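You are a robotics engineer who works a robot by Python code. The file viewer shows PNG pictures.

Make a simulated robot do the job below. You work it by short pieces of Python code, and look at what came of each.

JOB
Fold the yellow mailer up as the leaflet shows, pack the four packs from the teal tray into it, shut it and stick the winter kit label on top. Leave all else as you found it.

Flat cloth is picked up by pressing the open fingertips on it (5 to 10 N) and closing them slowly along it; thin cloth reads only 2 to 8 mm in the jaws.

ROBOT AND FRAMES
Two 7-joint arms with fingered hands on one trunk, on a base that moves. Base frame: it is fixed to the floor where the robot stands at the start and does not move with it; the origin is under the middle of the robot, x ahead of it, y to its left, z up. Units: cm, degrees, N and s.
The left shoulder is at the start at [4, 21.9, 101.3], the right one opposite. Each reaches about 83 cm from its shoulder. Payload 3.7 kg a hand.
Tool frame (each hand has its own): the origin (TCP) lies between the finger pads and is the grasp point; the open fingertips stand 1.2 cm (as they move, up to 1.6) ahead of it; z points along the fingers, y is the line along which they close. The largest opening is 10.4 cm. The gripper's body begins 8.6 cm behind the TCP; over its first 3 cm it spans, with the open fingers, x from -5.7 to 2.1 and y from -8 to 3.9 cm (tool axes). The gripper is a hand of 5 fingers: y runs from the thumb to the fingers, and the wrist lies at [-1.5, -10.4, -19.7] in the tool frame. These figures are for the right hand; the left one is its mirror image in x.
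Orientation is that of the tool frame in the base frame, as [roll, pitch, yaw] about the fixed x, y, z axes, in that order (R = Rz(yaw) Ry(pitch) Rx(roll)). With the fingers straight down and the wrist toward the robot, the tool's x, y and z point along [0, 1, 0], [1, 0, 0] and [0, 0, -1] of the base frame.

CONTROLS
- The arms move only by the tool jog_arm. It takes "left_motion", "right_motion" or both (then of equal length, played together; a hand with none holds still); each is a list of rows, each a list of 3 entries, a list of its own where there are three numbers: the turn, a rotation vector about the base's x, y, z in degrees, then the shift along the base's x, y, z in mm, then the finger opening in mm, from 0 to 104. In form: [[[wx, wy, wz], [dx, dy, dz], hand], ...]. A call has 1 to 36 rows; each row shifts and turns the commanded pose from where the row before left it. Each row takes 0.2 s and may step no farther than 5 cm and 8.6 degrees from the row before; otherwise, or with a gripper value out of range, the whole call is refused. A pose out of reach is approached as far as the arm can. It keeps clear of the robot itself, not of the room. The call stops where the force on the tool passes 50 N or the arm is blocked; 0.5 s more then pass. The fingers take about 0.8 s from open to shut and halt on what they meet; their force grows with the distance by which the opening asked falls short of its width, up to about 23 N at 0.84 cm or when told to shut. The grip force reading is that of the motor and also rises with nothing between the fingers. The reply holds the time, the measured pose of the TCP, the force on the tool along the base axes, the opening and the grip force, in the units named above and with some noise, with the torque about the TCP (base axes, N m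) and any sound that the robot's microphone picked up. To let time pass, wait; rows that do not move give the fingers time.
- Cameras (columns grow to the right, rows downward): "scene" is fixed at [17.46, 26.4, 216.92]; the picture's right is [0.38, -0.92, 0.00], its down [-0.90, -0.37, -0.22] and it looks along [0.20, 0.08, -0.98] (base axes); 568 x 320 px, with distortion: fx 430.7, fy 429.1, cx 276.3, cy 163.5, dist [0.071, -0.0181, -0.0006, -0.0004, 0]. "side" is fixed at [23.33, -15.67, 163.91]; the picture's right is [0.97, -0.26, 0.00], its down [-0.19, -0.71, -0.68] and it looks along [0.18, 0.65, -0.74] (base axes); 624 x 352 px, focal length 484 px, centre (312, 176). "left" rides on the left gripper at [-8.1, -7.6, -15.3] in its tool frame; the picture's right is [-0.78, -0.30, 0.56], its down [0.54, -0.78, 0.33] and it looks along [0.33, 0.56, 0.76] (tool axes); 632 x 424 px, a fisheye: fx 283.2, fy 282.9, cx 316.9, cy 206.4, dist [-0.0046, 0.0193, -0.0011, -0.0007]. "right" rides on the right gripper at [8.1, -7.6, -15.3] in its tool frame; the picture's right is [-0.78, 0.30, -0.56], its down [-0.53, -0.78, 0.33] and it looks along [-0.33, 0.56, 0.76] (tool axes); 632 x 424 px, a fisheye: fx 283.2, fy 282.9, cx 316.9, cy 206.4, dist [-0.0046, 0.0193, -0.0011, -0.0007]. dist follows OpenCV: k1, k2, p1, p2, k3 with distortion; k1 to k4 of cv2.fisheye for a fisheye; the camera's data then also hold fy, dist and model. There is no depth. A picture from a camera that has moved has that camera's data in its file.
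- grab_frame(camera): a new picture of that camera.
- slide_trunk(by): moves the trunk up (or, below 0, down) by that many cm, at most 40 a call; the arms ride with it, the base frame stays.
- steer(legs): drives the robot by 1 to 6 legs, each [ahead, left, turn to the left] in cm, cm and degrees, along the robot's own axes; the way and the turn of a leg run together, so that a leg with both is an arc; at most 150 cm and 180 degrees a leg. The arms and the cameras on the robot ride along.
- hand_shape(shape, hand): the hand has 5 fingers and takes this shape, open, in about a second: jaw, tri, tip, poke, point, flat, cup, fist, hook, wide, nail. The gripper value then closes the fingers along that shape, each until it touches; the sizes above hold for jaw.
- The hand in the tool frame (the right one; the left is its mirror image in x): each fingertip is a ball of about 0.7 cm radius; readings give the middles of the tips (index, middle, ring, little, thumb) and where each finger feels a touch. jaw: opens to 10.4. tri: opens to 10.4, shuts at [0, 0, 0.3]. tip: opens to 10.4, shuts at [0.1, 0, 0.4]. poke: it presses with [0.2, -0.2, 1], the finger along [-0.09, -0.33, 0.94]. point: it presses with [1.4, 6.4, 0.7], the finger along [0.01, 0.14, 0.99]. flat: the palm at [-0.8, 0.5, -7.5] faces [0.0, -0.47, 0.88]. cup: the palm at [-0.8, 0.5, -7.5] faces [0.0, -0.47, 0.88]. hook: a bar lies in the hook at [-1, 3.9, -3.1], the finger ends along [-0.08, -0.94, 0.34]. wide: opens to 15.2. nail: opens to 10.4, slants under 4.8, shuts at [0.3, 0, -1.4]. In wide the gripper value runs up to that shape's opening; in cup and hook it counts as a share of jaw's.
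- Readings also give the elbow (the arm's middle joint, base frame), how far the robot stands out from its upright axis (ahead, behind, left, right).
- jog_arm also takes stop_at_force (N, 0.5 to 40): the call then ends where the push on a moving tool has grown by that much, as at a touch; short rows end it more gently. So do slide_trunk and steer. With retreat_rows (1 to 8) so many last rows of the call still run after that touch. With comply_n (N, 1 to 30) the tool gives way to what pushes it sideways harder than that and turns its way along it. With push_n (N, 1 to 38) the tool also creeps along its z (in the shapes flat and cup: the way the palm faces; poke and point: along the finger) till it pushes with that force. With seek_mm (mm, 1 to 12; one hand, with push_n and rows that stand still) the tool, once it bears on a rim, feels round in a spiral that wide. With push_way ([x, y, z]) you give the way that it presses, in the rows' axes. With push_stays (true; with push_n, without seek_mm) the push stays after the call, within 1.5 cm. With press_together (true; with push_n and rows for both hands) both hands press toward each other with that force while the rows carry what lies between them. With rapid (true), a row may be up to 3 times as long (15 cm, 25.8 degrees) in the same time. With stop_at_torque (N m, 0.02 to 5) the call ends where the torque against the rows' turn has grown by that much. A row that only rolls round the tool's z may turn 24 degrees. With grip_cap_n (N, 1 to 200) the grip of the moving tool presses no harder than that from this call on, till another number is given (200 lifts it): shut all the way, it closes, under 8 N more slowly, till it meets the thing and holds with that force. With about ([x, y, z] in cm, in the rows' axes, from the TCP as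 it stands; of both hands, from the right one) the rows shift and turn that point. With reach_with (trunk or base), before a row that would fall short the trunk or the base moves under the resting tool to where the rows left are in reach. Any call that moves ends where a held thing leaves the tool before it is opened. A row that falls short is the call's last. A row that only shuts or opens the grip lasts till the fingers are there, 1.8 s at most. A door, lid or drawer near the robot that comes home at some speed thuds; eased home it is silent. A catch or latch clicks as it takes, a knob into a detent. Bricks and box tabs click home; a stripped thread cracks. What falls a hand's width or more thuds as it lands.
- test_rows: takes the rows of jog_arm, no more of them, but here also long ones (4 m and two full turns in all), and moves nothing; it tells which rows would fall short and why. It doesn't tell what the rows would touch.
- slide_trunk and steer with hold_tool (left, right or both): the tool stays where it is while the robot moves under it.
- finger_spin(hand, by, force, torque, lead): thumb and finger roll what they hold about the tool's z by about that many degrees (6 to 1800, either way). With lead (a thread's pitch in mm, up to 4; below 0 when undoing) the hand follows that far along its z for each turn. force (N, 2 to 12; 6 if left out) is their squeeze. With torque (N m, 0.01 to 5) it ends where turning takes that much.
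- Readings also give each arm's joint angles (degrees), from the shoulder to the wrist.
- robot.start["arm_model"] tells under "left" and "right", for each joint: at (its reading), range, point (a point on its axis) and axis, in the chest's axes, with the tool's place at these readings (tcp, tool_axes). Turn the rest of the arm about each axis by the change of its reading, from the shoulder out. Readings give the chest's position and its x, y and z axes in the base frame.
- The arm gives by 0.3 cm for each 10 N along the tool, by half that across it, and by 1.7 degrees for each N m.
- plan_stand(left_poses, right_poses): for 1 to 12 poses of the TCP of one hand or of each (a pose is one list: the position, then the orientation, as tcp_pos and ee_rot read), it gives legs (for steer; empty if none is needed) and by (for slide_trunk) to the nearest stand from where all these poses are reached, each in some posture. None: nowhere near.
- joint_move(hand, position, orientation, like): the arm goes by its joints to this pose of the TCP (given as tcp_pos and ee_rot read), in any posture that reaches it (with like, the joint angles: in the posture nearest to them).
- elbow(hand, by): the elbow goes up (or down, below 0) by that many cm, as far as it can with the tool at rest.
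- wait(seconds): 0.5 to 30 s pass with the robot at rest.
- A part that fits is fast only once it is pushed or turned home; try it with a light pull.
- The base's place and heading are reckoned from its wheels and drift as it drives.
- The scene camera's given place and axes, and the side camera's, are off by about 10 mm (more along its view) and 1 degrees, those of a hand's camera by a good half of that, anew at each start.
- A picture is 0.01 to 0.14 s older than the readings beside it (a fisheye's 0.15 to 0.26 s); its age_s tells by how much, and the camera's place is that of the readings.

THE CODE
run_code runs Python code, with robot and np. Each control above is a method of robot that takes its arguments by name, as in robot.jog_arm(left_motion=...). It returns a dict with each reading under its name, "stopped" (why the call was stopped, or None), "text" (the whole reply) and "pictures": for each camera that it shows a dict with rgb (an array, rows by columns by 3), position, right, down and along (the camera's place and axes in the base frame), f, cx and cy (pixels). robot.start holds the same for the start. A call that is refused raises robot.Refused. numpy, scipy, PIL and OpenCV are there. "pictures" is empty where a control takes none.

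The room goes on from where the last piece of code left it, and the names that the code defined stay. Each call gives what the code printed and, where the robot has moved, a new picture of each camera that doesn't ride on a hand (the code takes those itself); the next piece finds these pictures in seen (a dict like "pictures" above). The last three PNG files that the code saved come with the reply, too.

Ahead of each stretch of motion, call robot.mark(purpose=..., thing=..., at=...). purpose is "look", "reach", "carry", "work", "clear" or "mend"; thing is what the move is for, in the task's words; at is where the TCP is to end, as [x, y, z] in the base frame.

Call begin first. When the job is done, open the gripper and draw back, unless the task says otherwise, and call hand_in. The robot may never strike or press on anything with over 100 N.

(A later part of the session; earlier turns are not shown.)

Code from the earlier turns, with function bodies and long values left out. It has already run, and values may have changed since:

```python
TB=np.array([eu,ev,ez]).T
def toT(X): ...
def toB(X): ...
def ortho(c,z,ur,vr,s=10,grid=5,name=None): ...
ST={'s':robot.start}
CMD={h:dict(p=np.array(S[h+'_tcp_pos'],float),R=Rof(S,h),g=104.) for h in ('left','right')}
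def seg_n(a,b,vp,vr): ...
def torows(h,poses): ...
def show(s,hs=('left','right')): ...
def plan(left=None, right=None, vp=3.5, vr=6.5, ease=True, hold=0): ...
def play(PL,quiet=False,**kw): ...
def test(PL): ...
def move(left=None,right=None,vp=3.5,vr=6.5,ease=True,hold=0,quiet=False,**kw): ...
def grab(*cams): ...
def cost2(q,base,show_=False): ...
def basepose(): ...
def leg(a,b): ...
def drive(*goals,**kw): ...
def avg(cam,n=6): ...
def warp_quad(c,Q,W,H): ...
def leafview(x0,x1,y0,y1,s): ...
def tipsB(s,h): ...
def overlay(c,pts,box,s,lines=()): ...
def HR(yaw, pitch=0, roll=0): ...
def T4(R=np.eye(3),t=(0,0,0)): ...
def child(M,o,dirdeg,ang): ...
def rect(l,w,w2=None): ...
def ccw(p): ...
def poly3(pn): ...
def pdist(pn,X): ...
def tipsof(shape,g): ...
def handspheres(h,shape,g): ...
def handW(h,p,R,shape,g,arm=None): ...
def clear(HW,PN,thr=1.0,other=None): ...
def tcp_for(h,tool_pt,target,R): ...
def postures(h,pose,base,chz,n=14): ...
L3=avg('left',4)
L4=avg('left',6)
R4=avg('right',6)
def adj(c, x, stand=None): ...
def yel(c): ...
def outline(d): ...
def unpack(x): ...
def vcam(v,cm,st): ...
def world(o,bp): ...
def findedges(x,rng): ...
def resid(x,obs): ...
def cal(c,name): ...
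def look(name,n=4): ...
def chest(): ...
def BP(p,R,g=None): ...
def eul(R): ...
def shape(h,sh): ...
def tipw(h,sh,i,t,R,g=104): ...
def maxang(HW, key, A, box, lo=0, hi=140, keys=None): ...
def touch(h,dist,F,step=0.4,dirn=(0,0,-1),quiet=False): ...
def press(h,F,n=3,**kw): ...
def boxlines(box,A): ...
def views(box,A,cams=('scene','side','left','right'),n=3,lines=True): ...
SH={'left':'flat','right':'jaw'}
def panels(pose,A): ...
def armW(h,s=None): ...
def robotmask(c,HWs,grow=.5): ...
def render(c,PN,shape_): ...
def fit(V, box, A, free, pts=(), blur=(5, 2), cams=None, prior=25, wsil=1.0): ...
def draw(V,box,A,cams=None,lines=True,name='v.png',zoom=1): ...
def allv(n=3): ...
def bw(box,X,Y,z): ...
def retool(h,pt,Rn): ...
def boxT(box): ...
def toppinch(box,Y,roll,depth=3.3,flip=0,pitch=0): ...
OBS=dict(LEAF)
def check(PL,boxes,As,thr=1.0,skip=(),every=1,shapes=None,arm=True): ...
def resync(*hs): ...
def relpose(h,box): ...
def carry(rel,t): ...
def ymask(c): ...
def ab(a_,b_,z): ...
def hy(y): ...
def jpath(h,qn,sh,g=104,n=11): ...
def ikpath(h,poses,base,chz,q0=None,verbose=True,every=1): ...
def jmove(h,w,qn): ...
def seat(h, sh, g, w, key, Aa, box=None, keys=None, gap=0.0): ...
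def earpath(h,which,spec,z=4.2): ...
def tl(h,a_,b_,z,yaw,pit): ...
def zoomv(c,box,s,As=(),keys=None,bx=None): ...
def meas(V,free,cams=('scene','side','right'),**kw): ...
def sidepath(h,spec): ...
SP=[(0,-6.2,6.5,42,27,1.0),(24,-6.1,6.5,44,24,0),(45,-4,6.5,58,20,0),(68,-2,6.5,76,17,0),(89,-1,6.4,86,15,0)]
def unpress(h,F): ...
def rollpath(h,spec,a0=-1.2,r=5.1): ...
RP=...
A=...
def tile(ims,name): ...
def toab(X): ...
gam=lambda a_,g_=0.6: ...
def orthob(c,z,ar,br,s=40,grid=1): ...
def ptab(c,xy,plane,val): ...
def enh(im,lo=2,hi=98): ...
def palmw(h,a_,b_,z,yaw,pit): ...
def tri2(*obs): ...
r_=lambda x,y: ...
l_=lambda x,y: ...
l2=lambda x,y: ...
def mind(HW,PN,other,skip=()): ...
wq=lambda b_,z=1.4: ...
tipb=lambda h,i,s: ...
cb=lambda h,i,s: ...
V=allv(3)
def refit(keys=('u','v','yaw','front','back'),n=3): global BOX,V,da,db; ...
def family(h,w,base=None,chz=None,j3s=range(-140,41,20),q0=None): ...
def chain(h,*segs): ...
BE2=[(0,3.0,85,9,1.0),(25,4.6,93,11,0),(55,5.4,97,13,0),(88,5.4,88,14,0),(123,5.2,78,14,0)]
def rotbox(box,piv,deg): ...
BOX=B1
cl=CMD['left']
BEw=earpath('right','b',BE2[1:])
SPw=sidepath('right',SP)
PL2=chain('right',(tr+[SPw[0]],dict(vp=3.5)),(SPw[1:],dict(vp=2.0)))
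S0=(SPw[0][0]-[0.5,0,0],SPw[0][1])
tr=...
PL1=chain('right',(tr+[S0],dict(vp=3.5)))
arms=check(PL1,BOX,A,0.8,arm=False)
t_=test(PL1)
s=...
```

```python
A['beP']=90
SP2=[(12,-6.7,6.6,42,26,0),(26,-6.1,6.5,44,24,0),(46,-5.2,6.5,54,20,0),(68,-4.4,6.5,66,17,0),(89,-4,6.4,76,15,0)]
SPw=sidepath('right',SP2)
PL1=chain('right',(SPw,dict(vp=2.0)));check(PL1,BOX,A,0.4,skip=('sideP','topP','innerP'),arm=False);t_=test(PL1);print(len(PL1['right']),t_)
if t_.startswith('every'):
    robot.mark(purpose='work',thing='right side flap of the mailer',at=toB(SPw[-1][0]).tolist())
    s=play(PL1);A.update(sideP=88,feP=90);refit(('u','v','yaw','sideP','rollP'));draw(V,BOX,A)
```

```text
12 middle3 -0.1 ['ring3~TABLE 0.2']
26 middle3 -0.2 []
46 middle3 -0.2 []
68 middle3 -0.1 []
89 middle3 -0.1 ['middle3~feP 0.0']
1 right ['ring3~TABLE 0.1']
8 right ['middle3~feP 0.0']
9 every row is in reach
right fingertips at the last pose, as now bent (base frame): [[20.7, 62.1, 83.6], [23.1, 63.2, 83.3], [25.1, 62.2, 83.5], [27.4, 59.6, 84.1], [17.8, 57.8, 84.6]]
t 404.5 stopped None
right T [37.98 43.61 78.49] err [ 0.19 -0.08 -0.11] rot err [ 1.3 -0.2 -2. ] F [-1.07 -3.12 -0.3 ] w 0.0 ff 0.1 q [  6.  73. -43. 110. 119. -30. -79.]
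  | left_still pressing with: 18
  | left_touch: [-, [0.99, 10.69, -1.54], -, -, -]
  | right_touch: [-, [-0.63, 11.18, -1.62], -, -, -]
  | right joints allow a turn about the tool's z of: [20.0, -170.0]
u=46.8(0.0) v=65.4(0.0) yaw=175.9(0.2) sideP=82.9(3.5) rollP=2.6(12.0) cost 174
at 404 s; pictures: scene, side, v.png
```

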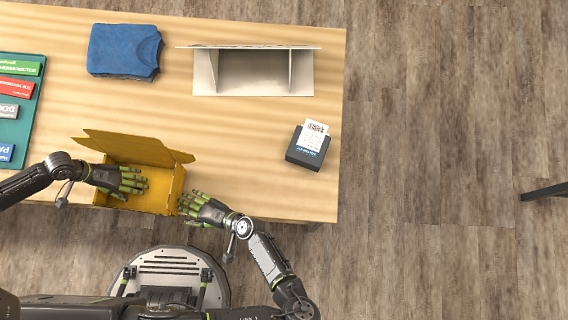

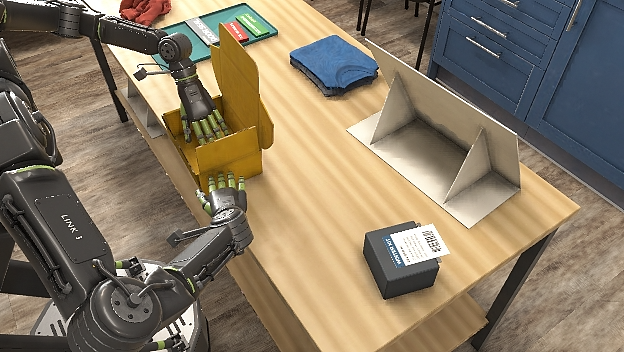

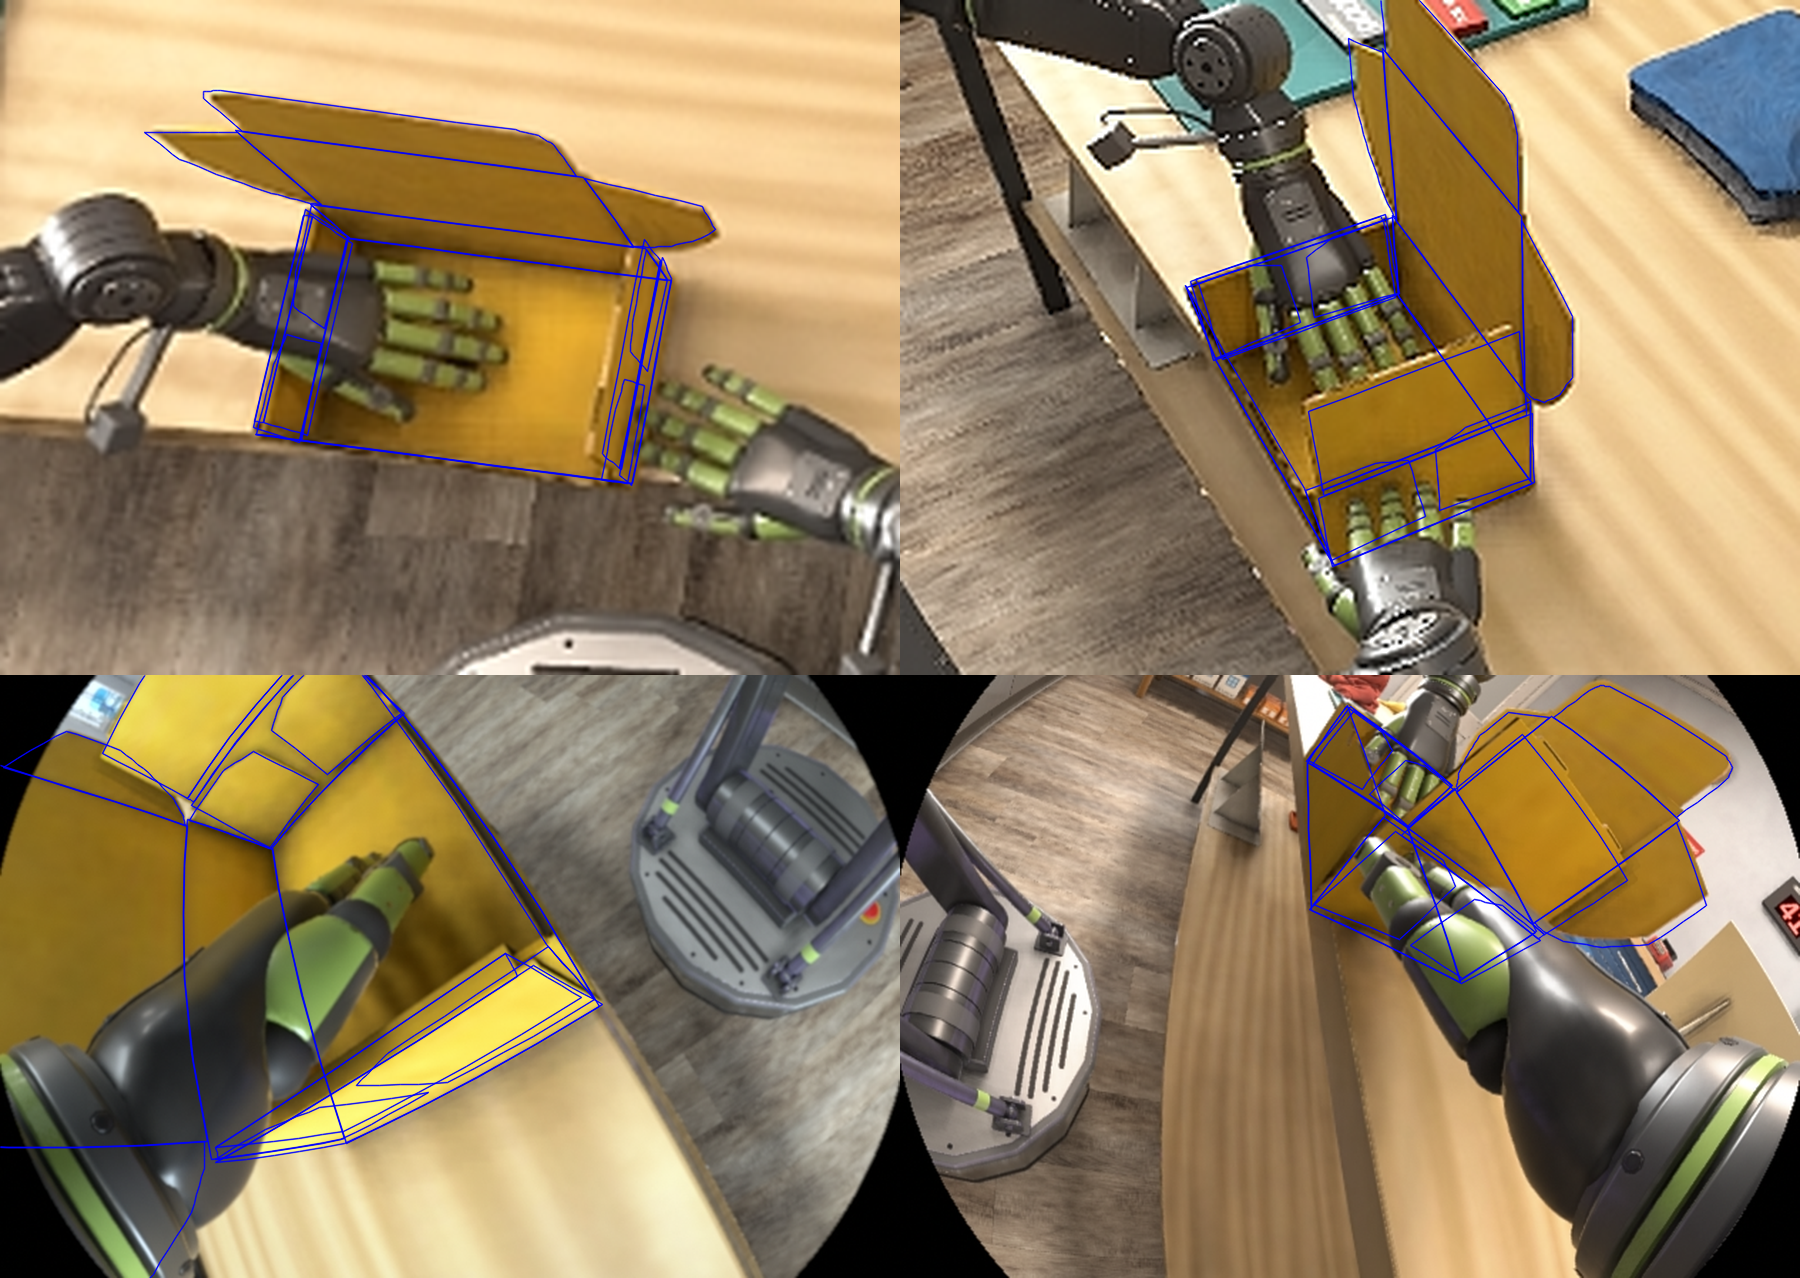

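```python
A.update(sideP=57,rollP=2)
pre=tipw('right','jaw',1,ab(-0.1,-24.5,12.5),HR(hy(90),42))
tr=[tl('right',-3,19.5,6.8,80,18),tl('right',-1.2,22.8,12,86,30),pre]
PL1=chain('right',(tr,dict(vp=3.5)));arms=check(PL1,BOX,A,0.8);print(len(PL1['right']),test(PL1));print(arms['right'][-1][0].round(),arms['right'][-1][2][5].round())
print(clear(handW('right',*pre,'jaw',104),{**panels(BOX,A),**OBS},1.5))
RPw=rollpath('right',RP)
PL2=chain('right',(tr,dict(vp=3.5)),(RPw,dict(vp=2.0)));print(len(PL2['right']),test(PL2))
```

```text
0 right ['index3~sideP -0.7', 'middle2~topP -0.9', 'middle2~innerP -0.8']
1 right ['middle3~sideP 0.5', 'middle3~topP 0.3', 'middle3~innerP 0.3']
7 every row is in reach
right fingertips at the last pose, as now bent (base frame): [[27.3, 53.6, 93.8], [29.2, 55.1, 93.8], [31.6, 54.7, 94.1], [34.3, 52.7, 93.4], [25.5, 48.5, 93.0]]
[  18.   60.  -31.   71.  146.  -84. -107.] [44. 15. 93.]
[]
57 2 thumb b,z [27.1  5. ] ['middle2~innerP 0.5']
68 3 thumb b,z [23.3  6.8] ['middle2~innerP -0.0']
79 5 thumb b,z [20.1  7.7] ['middle3~innerP 0.0']
90 12 thumb b,z [16.2  8.3] ['middle3~innerP -0.0']
90 30 thumb b,z [14.9  8.5] ['middle3~innerP 0.0']
90 50 thumb b,z [13.7  8. ] ['middle3~innerP 0.0']
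90 70 thumb b,z [13.1  7.1] ['thumb3~sideP 0.2', 'thumb3~topP 0.6', 'middle3~innerP -0.0']
90 92 thumb b,z [13.2  5.9] ['thumb3~sideP 0.3', 'middle3~innerP 0.0']
90 120 thumb b,z [13.   4.9] ['thumb3~sideP 0.1', 'middle3~innerP 0.0']
90 150 thumb b,z [13.2  3.8] ['thumb3~sideP 0.3', 'middle3~innerP -0.0']
90 172 thumb b,z [13.2  3.2] ['thumb3~sideP 0.3', 'index3~innerP -0.0']
24 every row is in reach
right fingertips at the last pose, as now bent (base frame): [[21.8, 74.5, 82.7], [23.8, 75.8, 82.0], [26.0, 75.8, 82.9], [28.7, 74.0, 84.1], [19.8, 70.0, 85.1]]
at 404 s; pictures: scene, side
```

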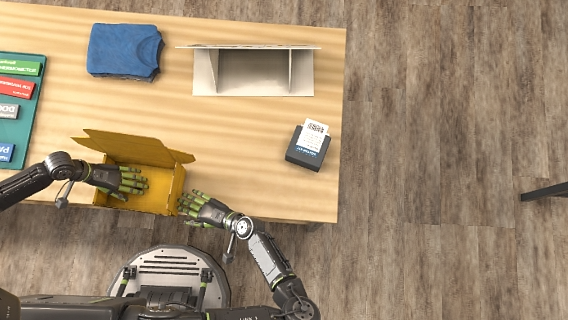

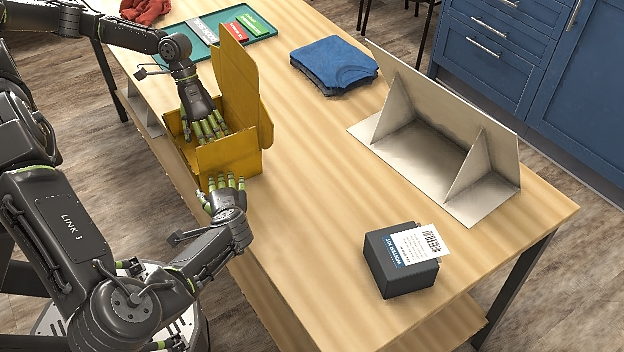

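```python
robot.mark(purpose='reach',thing='right inner wall of the mailer',at=toB(RPw[0][0]).tolist())
s=play(PL1);resync('right');shape('right','jaw');SH['right']='jaw';CMD['right']['g']=104
refit(('u','v','yaw','sideP','rollP'));draw(V,BOX,A)
```

```text
t 406.5 stopped None
right T [43.68 36.31 85.78] err [ 0.13 -0.08  0.02] rot err [ 0.9  0.9 -1.7] F [-0.78  0.8  -0.2 ] w 0.0 ff 0.1 q [  16.   60.  -30.   71.  147.  -83. -107.]
  | left_still pressing with: 18
  | left_touch: [-, [1.11, 10.73, -1.54], -, -, -]
  | right joints allow a turn about the tool's z of: [150.0, -90.0]
[[0.63, 6.13, 0.16], [-1.04, 6.16, 0.37], [-2.78, 6.19, -0.12], [-4.43, 5.91, -1.99], [1.0, -5.21, 0.37]] 9.72
u=46.8(0.0) v=65.2(0.0) yaw=175.7(0.1) sideP=55.5(1.8) rollP=-10.1(3.5) cost 297
at 408 s; pictures: scene, side, v.png
```

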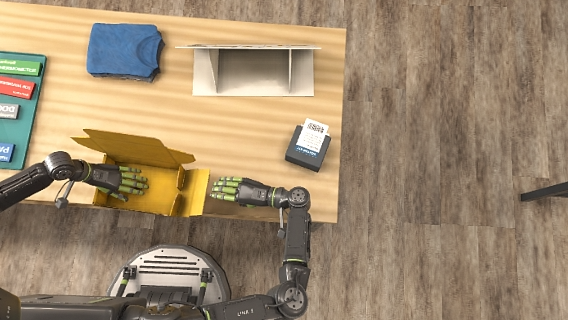

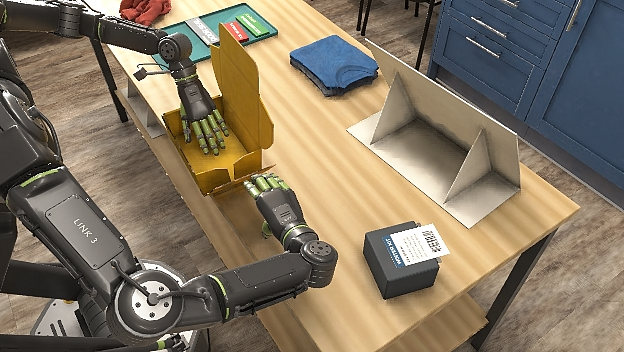

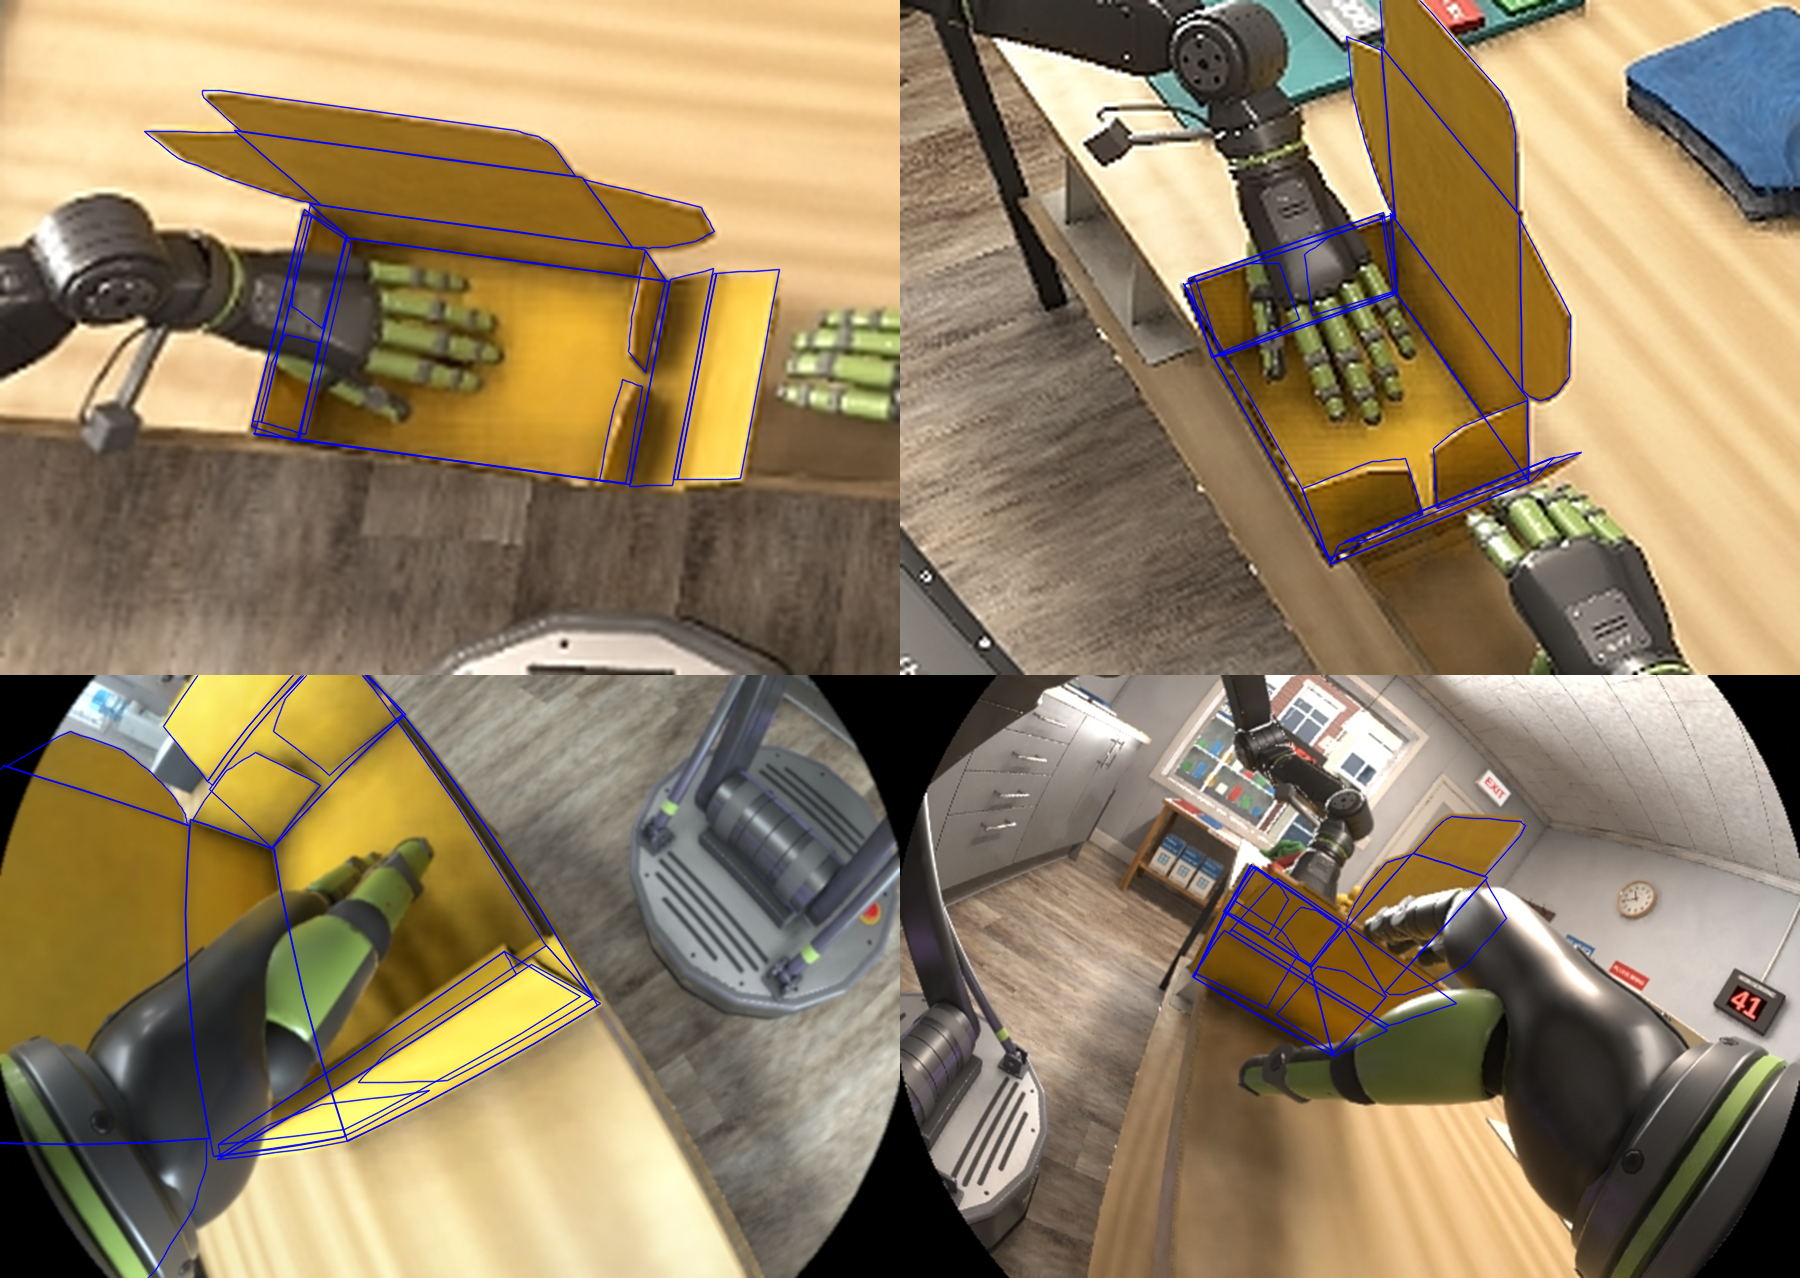

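```python
A.update(sideP=51,rollP=0,feP=88)
RP2=[(50,0,42,72,0.8),(58,2,44,70,0.2)]+RP[1:]
RPw=rollpath('right',RP2)
PL1=chain('right',(RPw[:1],dict(vp=2.5)),(RPw[1:],dict(vp=2.0)))
n0=len(chain('right',(RPw[:1],dict(vp=2.5)))['right']);check({'right':PL1['right'][:n0]},BOX,A,0.6,arm=False)
t_=test(PL1);print(len(PL1['right']),t_)
if t_.startswith('every'):
    robot.mark(purpose='work',thing='right inner wall of the mailer',at=toB(RPw[-1][0]).tolist())
    s=play(PL1);A.update(sideP=90,rollP=170);refit(('u','v','yaw'));draw(V,BOX,A,lines=False);print(s['right_fingertips'],[cb('right',i,s) for i in range(5)])
```

```text
50 0 thumb b,z [28.6  3.9] ['middle2~innerP -0.1']
58 2 thumb b,z [26.2  5.5] ['middle2~innerP -0.3']
68 3 thumb b,z [23.3  6.8] ['middle2~innerP -0.0']
79 5 thumb b,z [20.1  7.7] ['middle3~innerP 0.0']
90 12 thumb b,z [16.2  8.3] ['middle3~innerP -0.0']
90 30 thumb b,z [14.9  8.5] ['middle3~innerP 0.0']
90 50 thumb b,z [13.7  8. ] ['middle3~innerP -0.0']
90 70 thumb b,z [13.1  7.1] ['thumb3~sideP 0.2', 'thumb3~topP 0.6', 'middle3~innerP -0.0']
90 92 thumb b,z [13.2  5.9] ['thumb3~sideP 0.3', 'middle3~innerP 0.0']
90 120 thumb b,z [13.   4.9] ['thumb3~sideP 0.1', 'middle3~innerP -0.0']
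90 150 thumb b,z [13.2  3.8] ['thumb3~sideP 0.3', 'middle3~innerP 0.0']
90 172 thumb b,z [13.2  3.2] ['thumb3~sideP 0.3', 'index3~innerP -0.0']
1 right ['middle2~innerP 0.2']
18 every row is in reach
right fingertips at the last pose, as now bent (base frame): [[23.0, 71.1, 80.2], [24.6, 71.5, 80.0], [26.2, 71.8, 80.4], [27.9, 71.9, 82.5], [25.6, 59.9, 79.9]]
t 411.6 stopped stopped in row 18 (right hand): the held thing left the tool; the commanded pose is now the measured one
right T [44.85 54.44 81.  ] err [0.08 0.66 0.59] rot err [ 5.6  0.6 -1.9] F [0.48 1.1  0.1 ] w 4.06 ff 4.9 q [ 40.  50. -61. 104.  87. -52. -47.]
  | left_still pressing with: 18
  | left_touch: [-, [1.03, 10.66, -1.57], -, -, -]
  | right_touch: [[0.54, 2.37, 0.57], [-1.1, 2.4, 0.66], -, -, [0.07, -1.62, 0.28]]
  | right joints allow a turn about the tool's z of: [130.0, -160.0]
  | stopped in row 18 (right hand): the held thing left the tool; the commanded pose is now the measured one
u=46.8(0.0) v=65.3(0.0) yaw=175.8(0.1) cost 172
[[0.59, 2.79, 0.43], [-1.17, 2.88, 0.25], [-2.83, 2.82, 0.05], [-4.25, 2.73, -1.16], [-0.02, -2.28, 0.18]] [array([-1.6 , -8.54,  3.76]), array([ 0.04, -8.56,  3.69]), None, None, array([ -1.27, -12.56,   3.66])]
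at 412 s; pictures: scene, side, v.png
```

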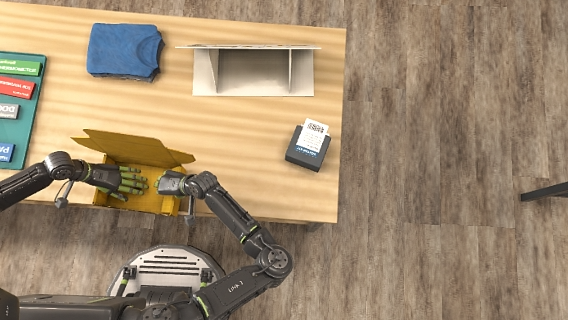

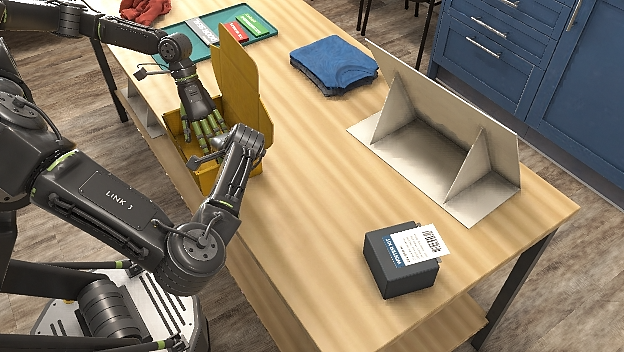

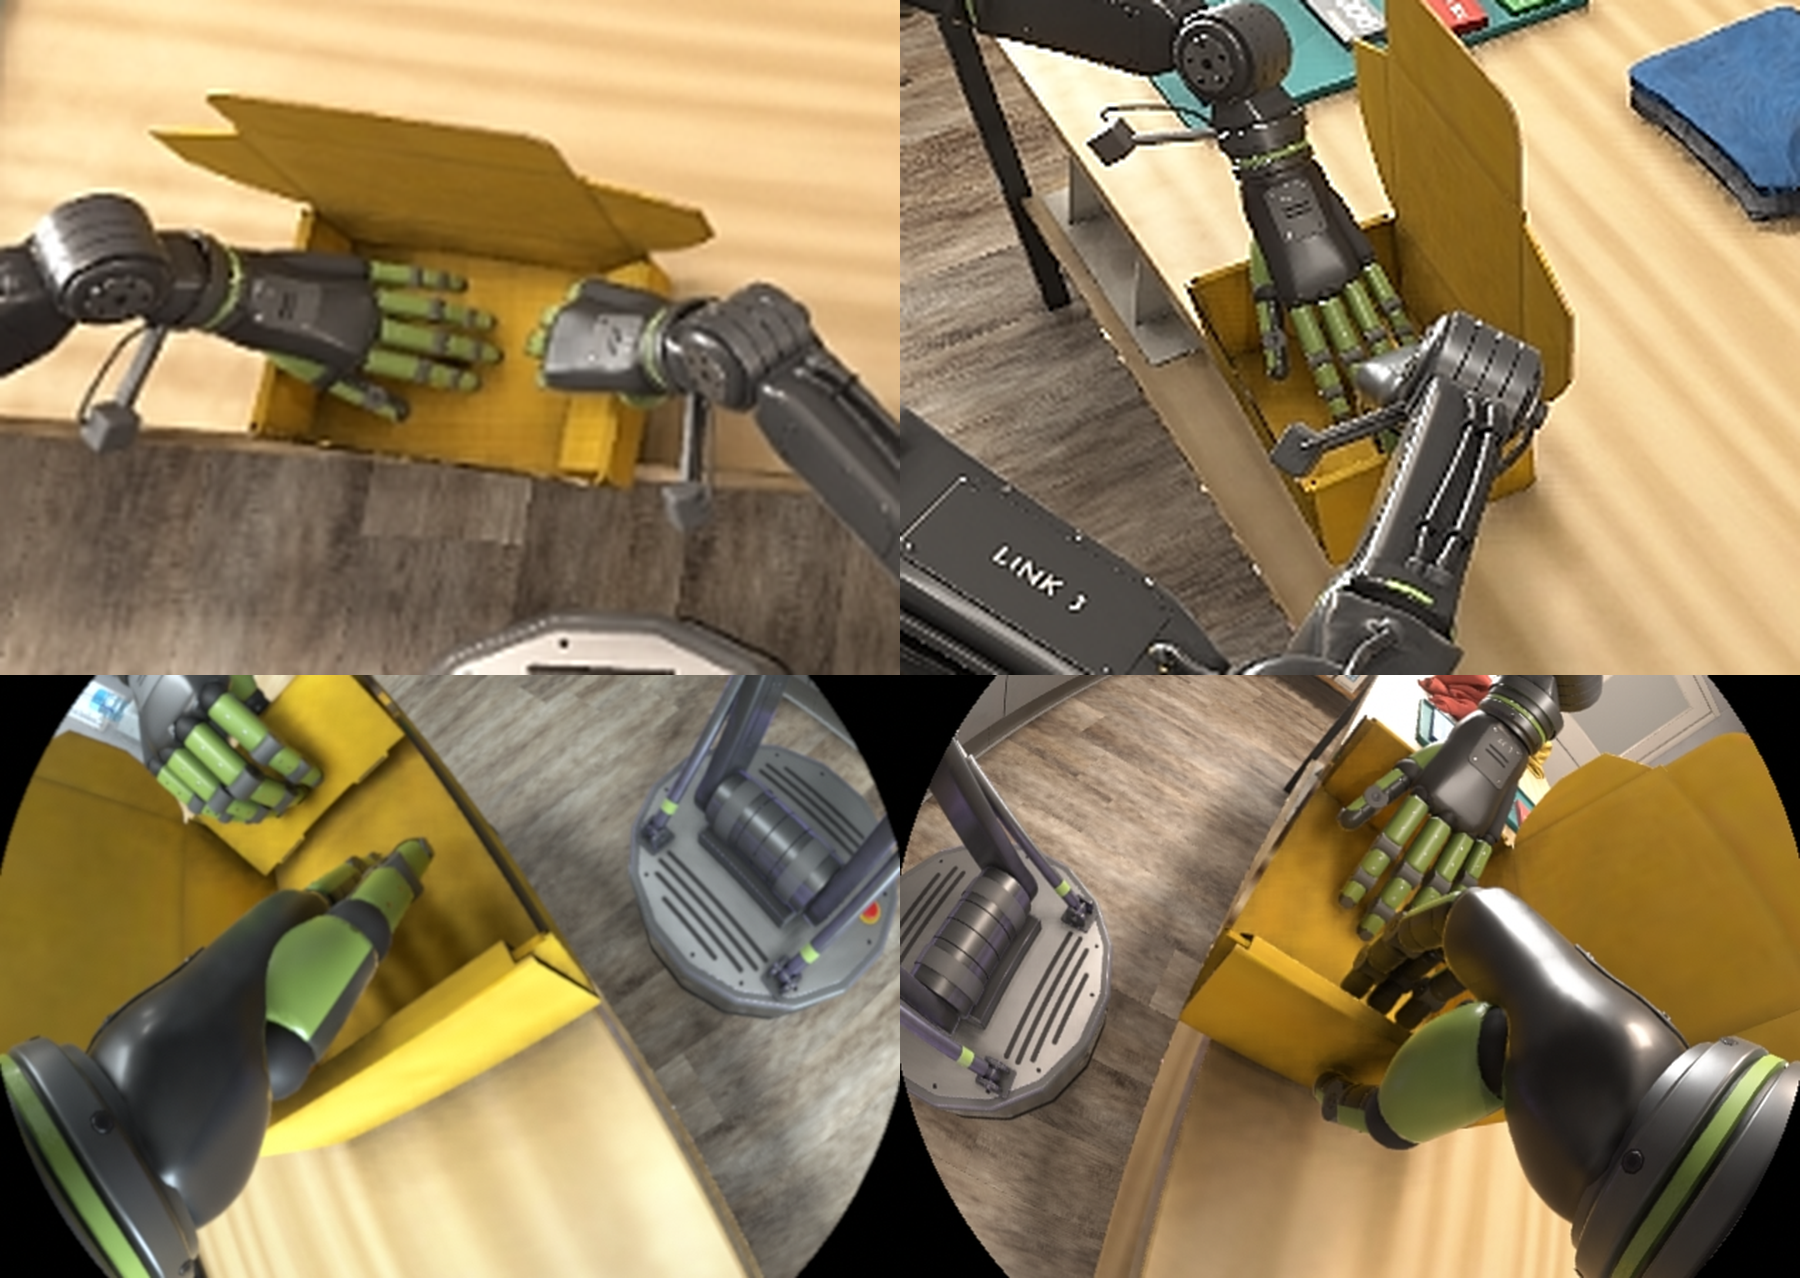

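```python
print(toab(s['right_tcp_pos']))
Rr=HR(hy(90)+1.5,0)
PL=plan(right=[BP(ab(-1.2,-11.2,3.0),Rr,22),BP(ab(-1.2,-11.65,2.1),Rr,0)],vp=1.0,vr=4,hold=3)
s=play(PL);print(s['right_fingertips'],[cb('right',i,s) for i in range(5)])
Lv=look('left',4);Rv=look('right',4)
tile([gam(zoomv(Lv,(110,0,310,160),4.5)),zoomv(Rv,(180,150,340,310),4.5)],'a.png')
```

```text
[ -1.15 -10.97   4.1 ]
t 413.5 stopped None
right T [44.99 54.01 79.54] err [0.24 0.24 0.54] rot err [ 0.6 -0.3 -0.1] F [-0.73  0.04 12.  ] w 2.73 ff 20.1 q [ 42.  48. -64. 101.  85. -57. -48.]
  | left_mean force: [-0.71, -1.85, 18.07]
  | left_still pressing with: 18
  | left_touch: [-, [1.11, 10.73, -1.59], -, -, -]
  | right_mean force: [-0.61, -0.54, 11.4]
  | right_touch: [[0.6, 1.72, 0.48], [-1.09, 1.63, 0.5], [-2.69, 1.57, 0.22], -, [0.08, -1.03, 0.15]]
  | right joints allow a turn about the tool's z of: [150.0, -160.0]
[[0.66, 2.17, 0.4], [-1.15, 2.12, 0.23], [-2.74, 2.01, 0.01], [-4.29, 1.97, -1.15], [0.08, -1.5, 0.17]] [array([-1.62, -9.68,  2.17]), array([ 0.08, -9.73,  2.16]), array([ 1.67, -9.75,  2.46]), None, array([ -1.03, -12.42,   2.48])]
at 414 s; pictures: scene, side, a.png
```

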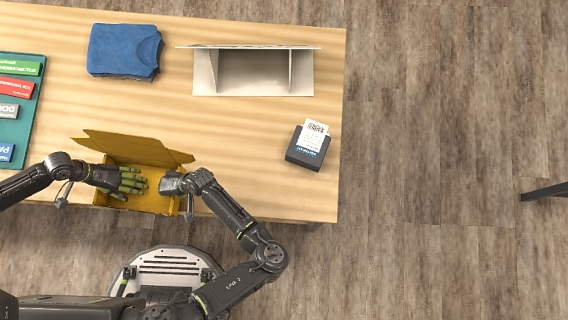

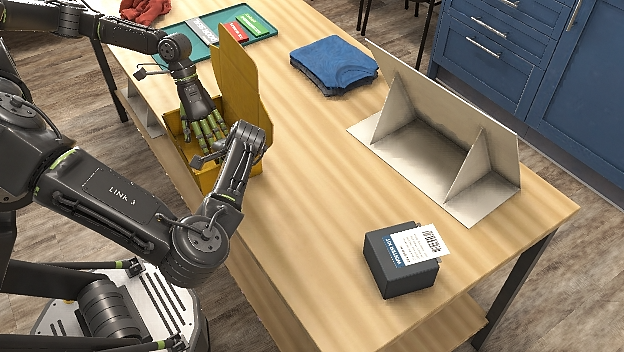

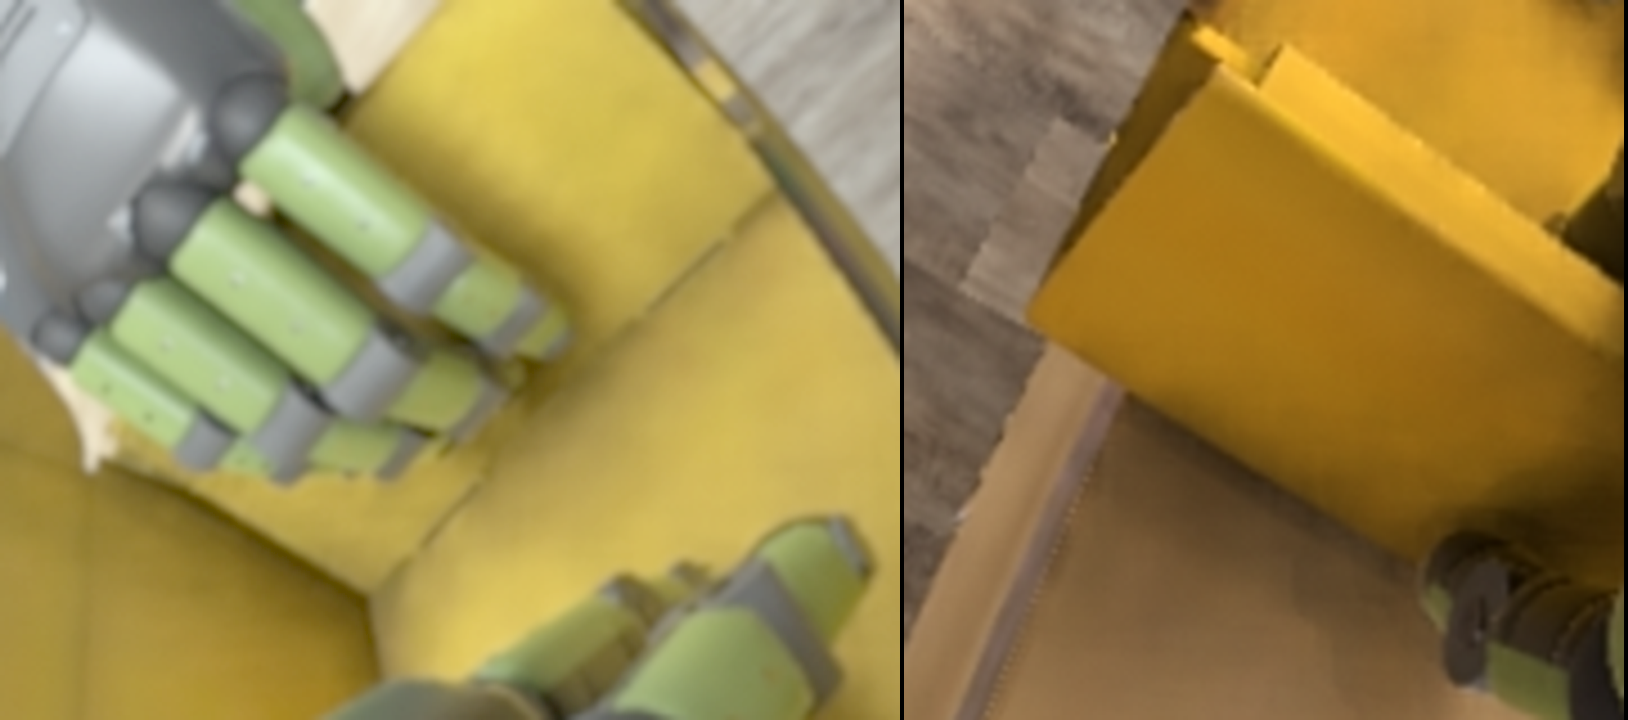

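```python
PL=plan(right=[BP(ab(-1.1,-11.65,2.9),Rr,0)],vp=0.4,hold=5)
s=play(PL);print(s['right_fingertips'],[cb('right',i,s) for i in range(5)])
Lv=look('left',4);Rv=look('right',4)
tile([gam(zoomv(Lv,(110,0,310,160),4.5)),zoomv(Rv,(180,150,340,310),4.5)],'a.png')
```

```text
t 415.6 stopped None
right T [44.8  53.42 79.62] err [-0.05 -0.34 -0.18] rot err [-0.3  0.  -0.2] F [-0.08 -5.79 -0.5 ] w 1.38 ff 22.8 q [ 43.  48. -64. 102.  84. -58. -47.]
  | left_mean force: [-1.36, -0.76, 19.28]
  | left_still pressing with: 18
  | left_touch: [-, [1.15, 10.65, -1.56], -, -, -]
  | right_mean force: [1.29, -4.69, 0.0]
  | right_touch: [[0.73, 0.73, 0.11], [-1.07, 0.53, 0.16], -, -, [0.05, -0.31, 0.11]]
  | right joints allow a turn about the tool's z of: [150.0, -160.0]
[[0.71, 1.08, 0.17], [-1.07, 1.06, 0.21], [-2.7, 1.23, -0.1], [-4.32, 1.16, -1.21], [0.05, -0.79, 0.07]] [array([ -1.87, -11.28,   2.61]), array([ -0.07, -11.44,   2.56]), None, None, array([ -1.17, -12.31,   2.61])]
at 416 s; pictures: scene, side, a.png
```

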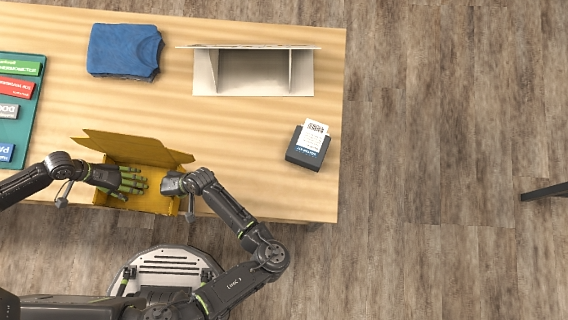

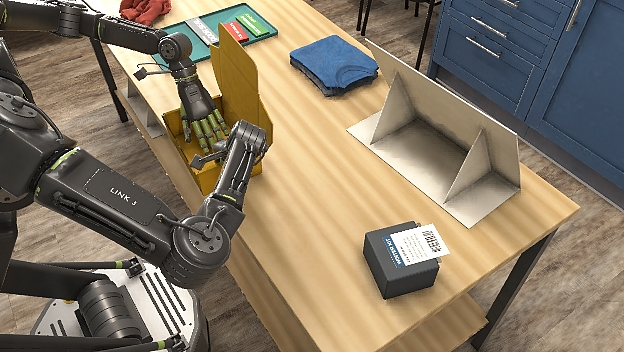

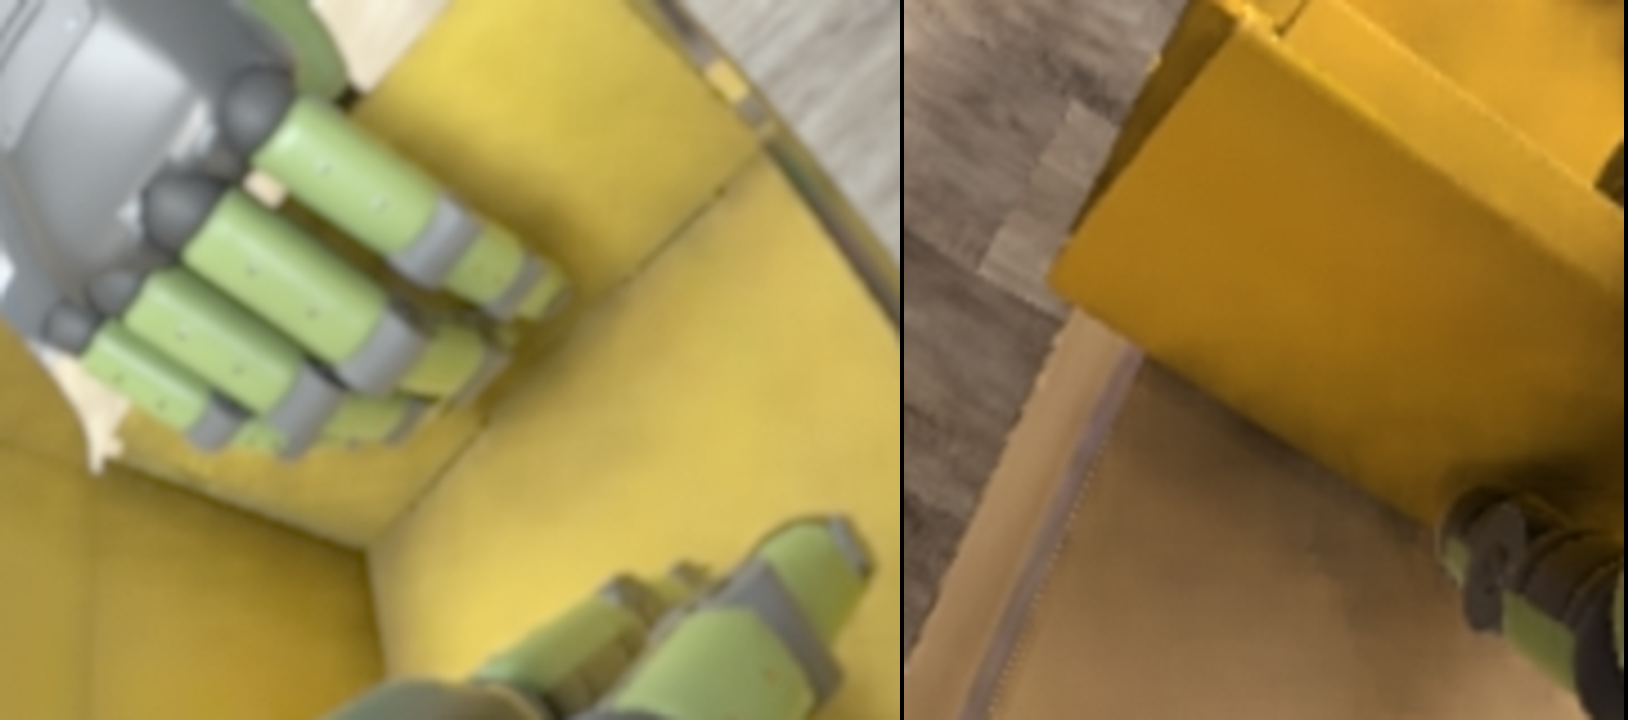

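```python
A.update(rollP=178,feP=90,beP=90)
wu=palmw('right',0.9,11.9,18.0,90,28);wd=palmw('right',1.1,11.75,10.2,90,28)
robot.mark(purpose='work',thing='right side wall of the mailer, press its tabs into the slots',at=toB(palmw('right',1.1,11.75,8.8,90,28)[0]).tolist())
PL=plan(right=[BP(ab(-1.1,-11.8,3.2),Rr,65),BP(ab(-0.7,-11.0,6.3),HR(hy(90),10),100),BP(*wu,104)],vp=3.0)
PL['right']=[BP(ab(-1.1,-11.85,2.9),Rr,42)]+PL['right']
check({'right':PL['right'][2:]},BOX,A,0.7,arm=False);t_=test(PL);print(t_)
s=play(PL);resync('right')
Lv=look('left',4);Rv=look('right',4)
tile([gam(zoomv(Lv,(110,0,310,160),4.5)),zoomv(Rv,(160,190,360,350),4.5)],'a.png')
```

```text
every row is in reach
right fingertips at the last pose, as now bent (base frame): [[24.5, 69.3, 88.4], [26.2, 69.8, 88.4], [27.8, 70.1, 88.7], [29.5, 70.0, 89.6], [25.6, 67.8, 87.6]]
t 418.6 stopped None
right T [46.17 56.65 87.96] err [-0.08  0.16 -0.08] rot err [-0.3 -0.3  0. ] F [ 0.48  0.47 -0.1 ] w 10.22 ff 0.0 q [ 33.  50. -48. 101. 115. -52. -69.]
  | left_still pressing with: 18
  | left_touch: [-, [1.0, 10.66, -1.56], -, -, -]
  | right joints allow a turn about the tool's z of: [30.0, -140.0]
  | heard: click, click
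at 419 s; pictures: scene, side, a.png
```

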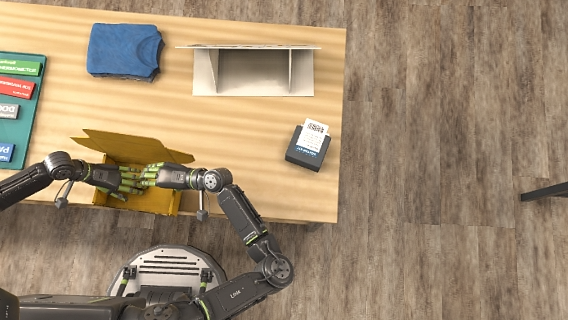

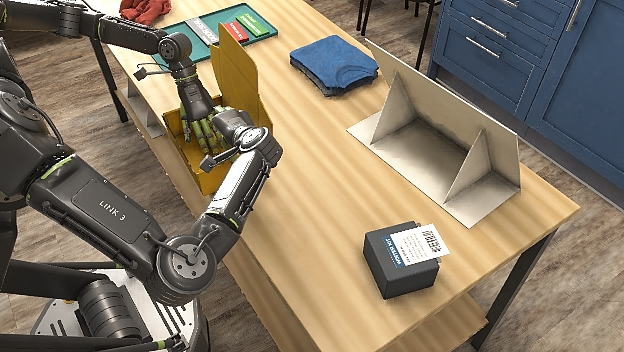

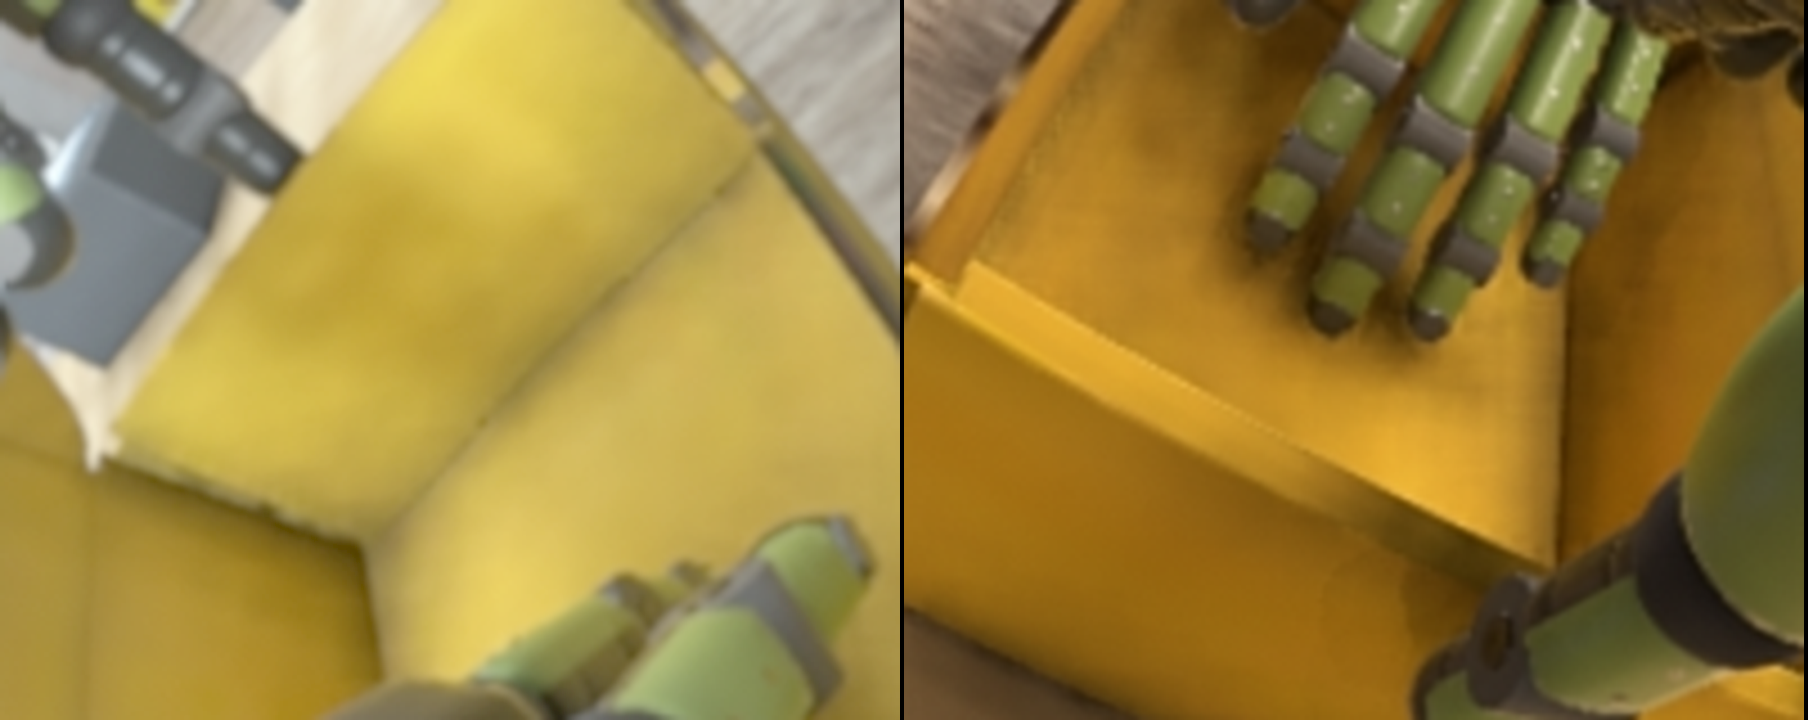

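```python
A.update(rollP=180,sideP=90)
SCp=look('scene',12);SDp=look('side',12)
ims=[ortho(c,79.0,(46,94),(100,134),18,5) for c in(SCp,SDp)]
tile(ims,'a.png')
print(toT(L4['position']),toT(R4['position']),toT(L3['position']))
L4c=cal(L4,'left');R4c=cal(R4,'right')
tile([zoomv(L4c,(0,0,632,424),1.45),zoomv(R4c,(0,0,632,424),1.45)],'b.png')
tile([zoomv(SCp,(0,35,70,185),6),zoomv(SDp,(140,0,290,75),8)],'c.png')
```

```text
[ 33.55 104.78 124.73] [ 65.54  50.52 126.94] [ 37.39   8.85 124.79]
at 419 s; pictures: a.png, b.png, c.png
```

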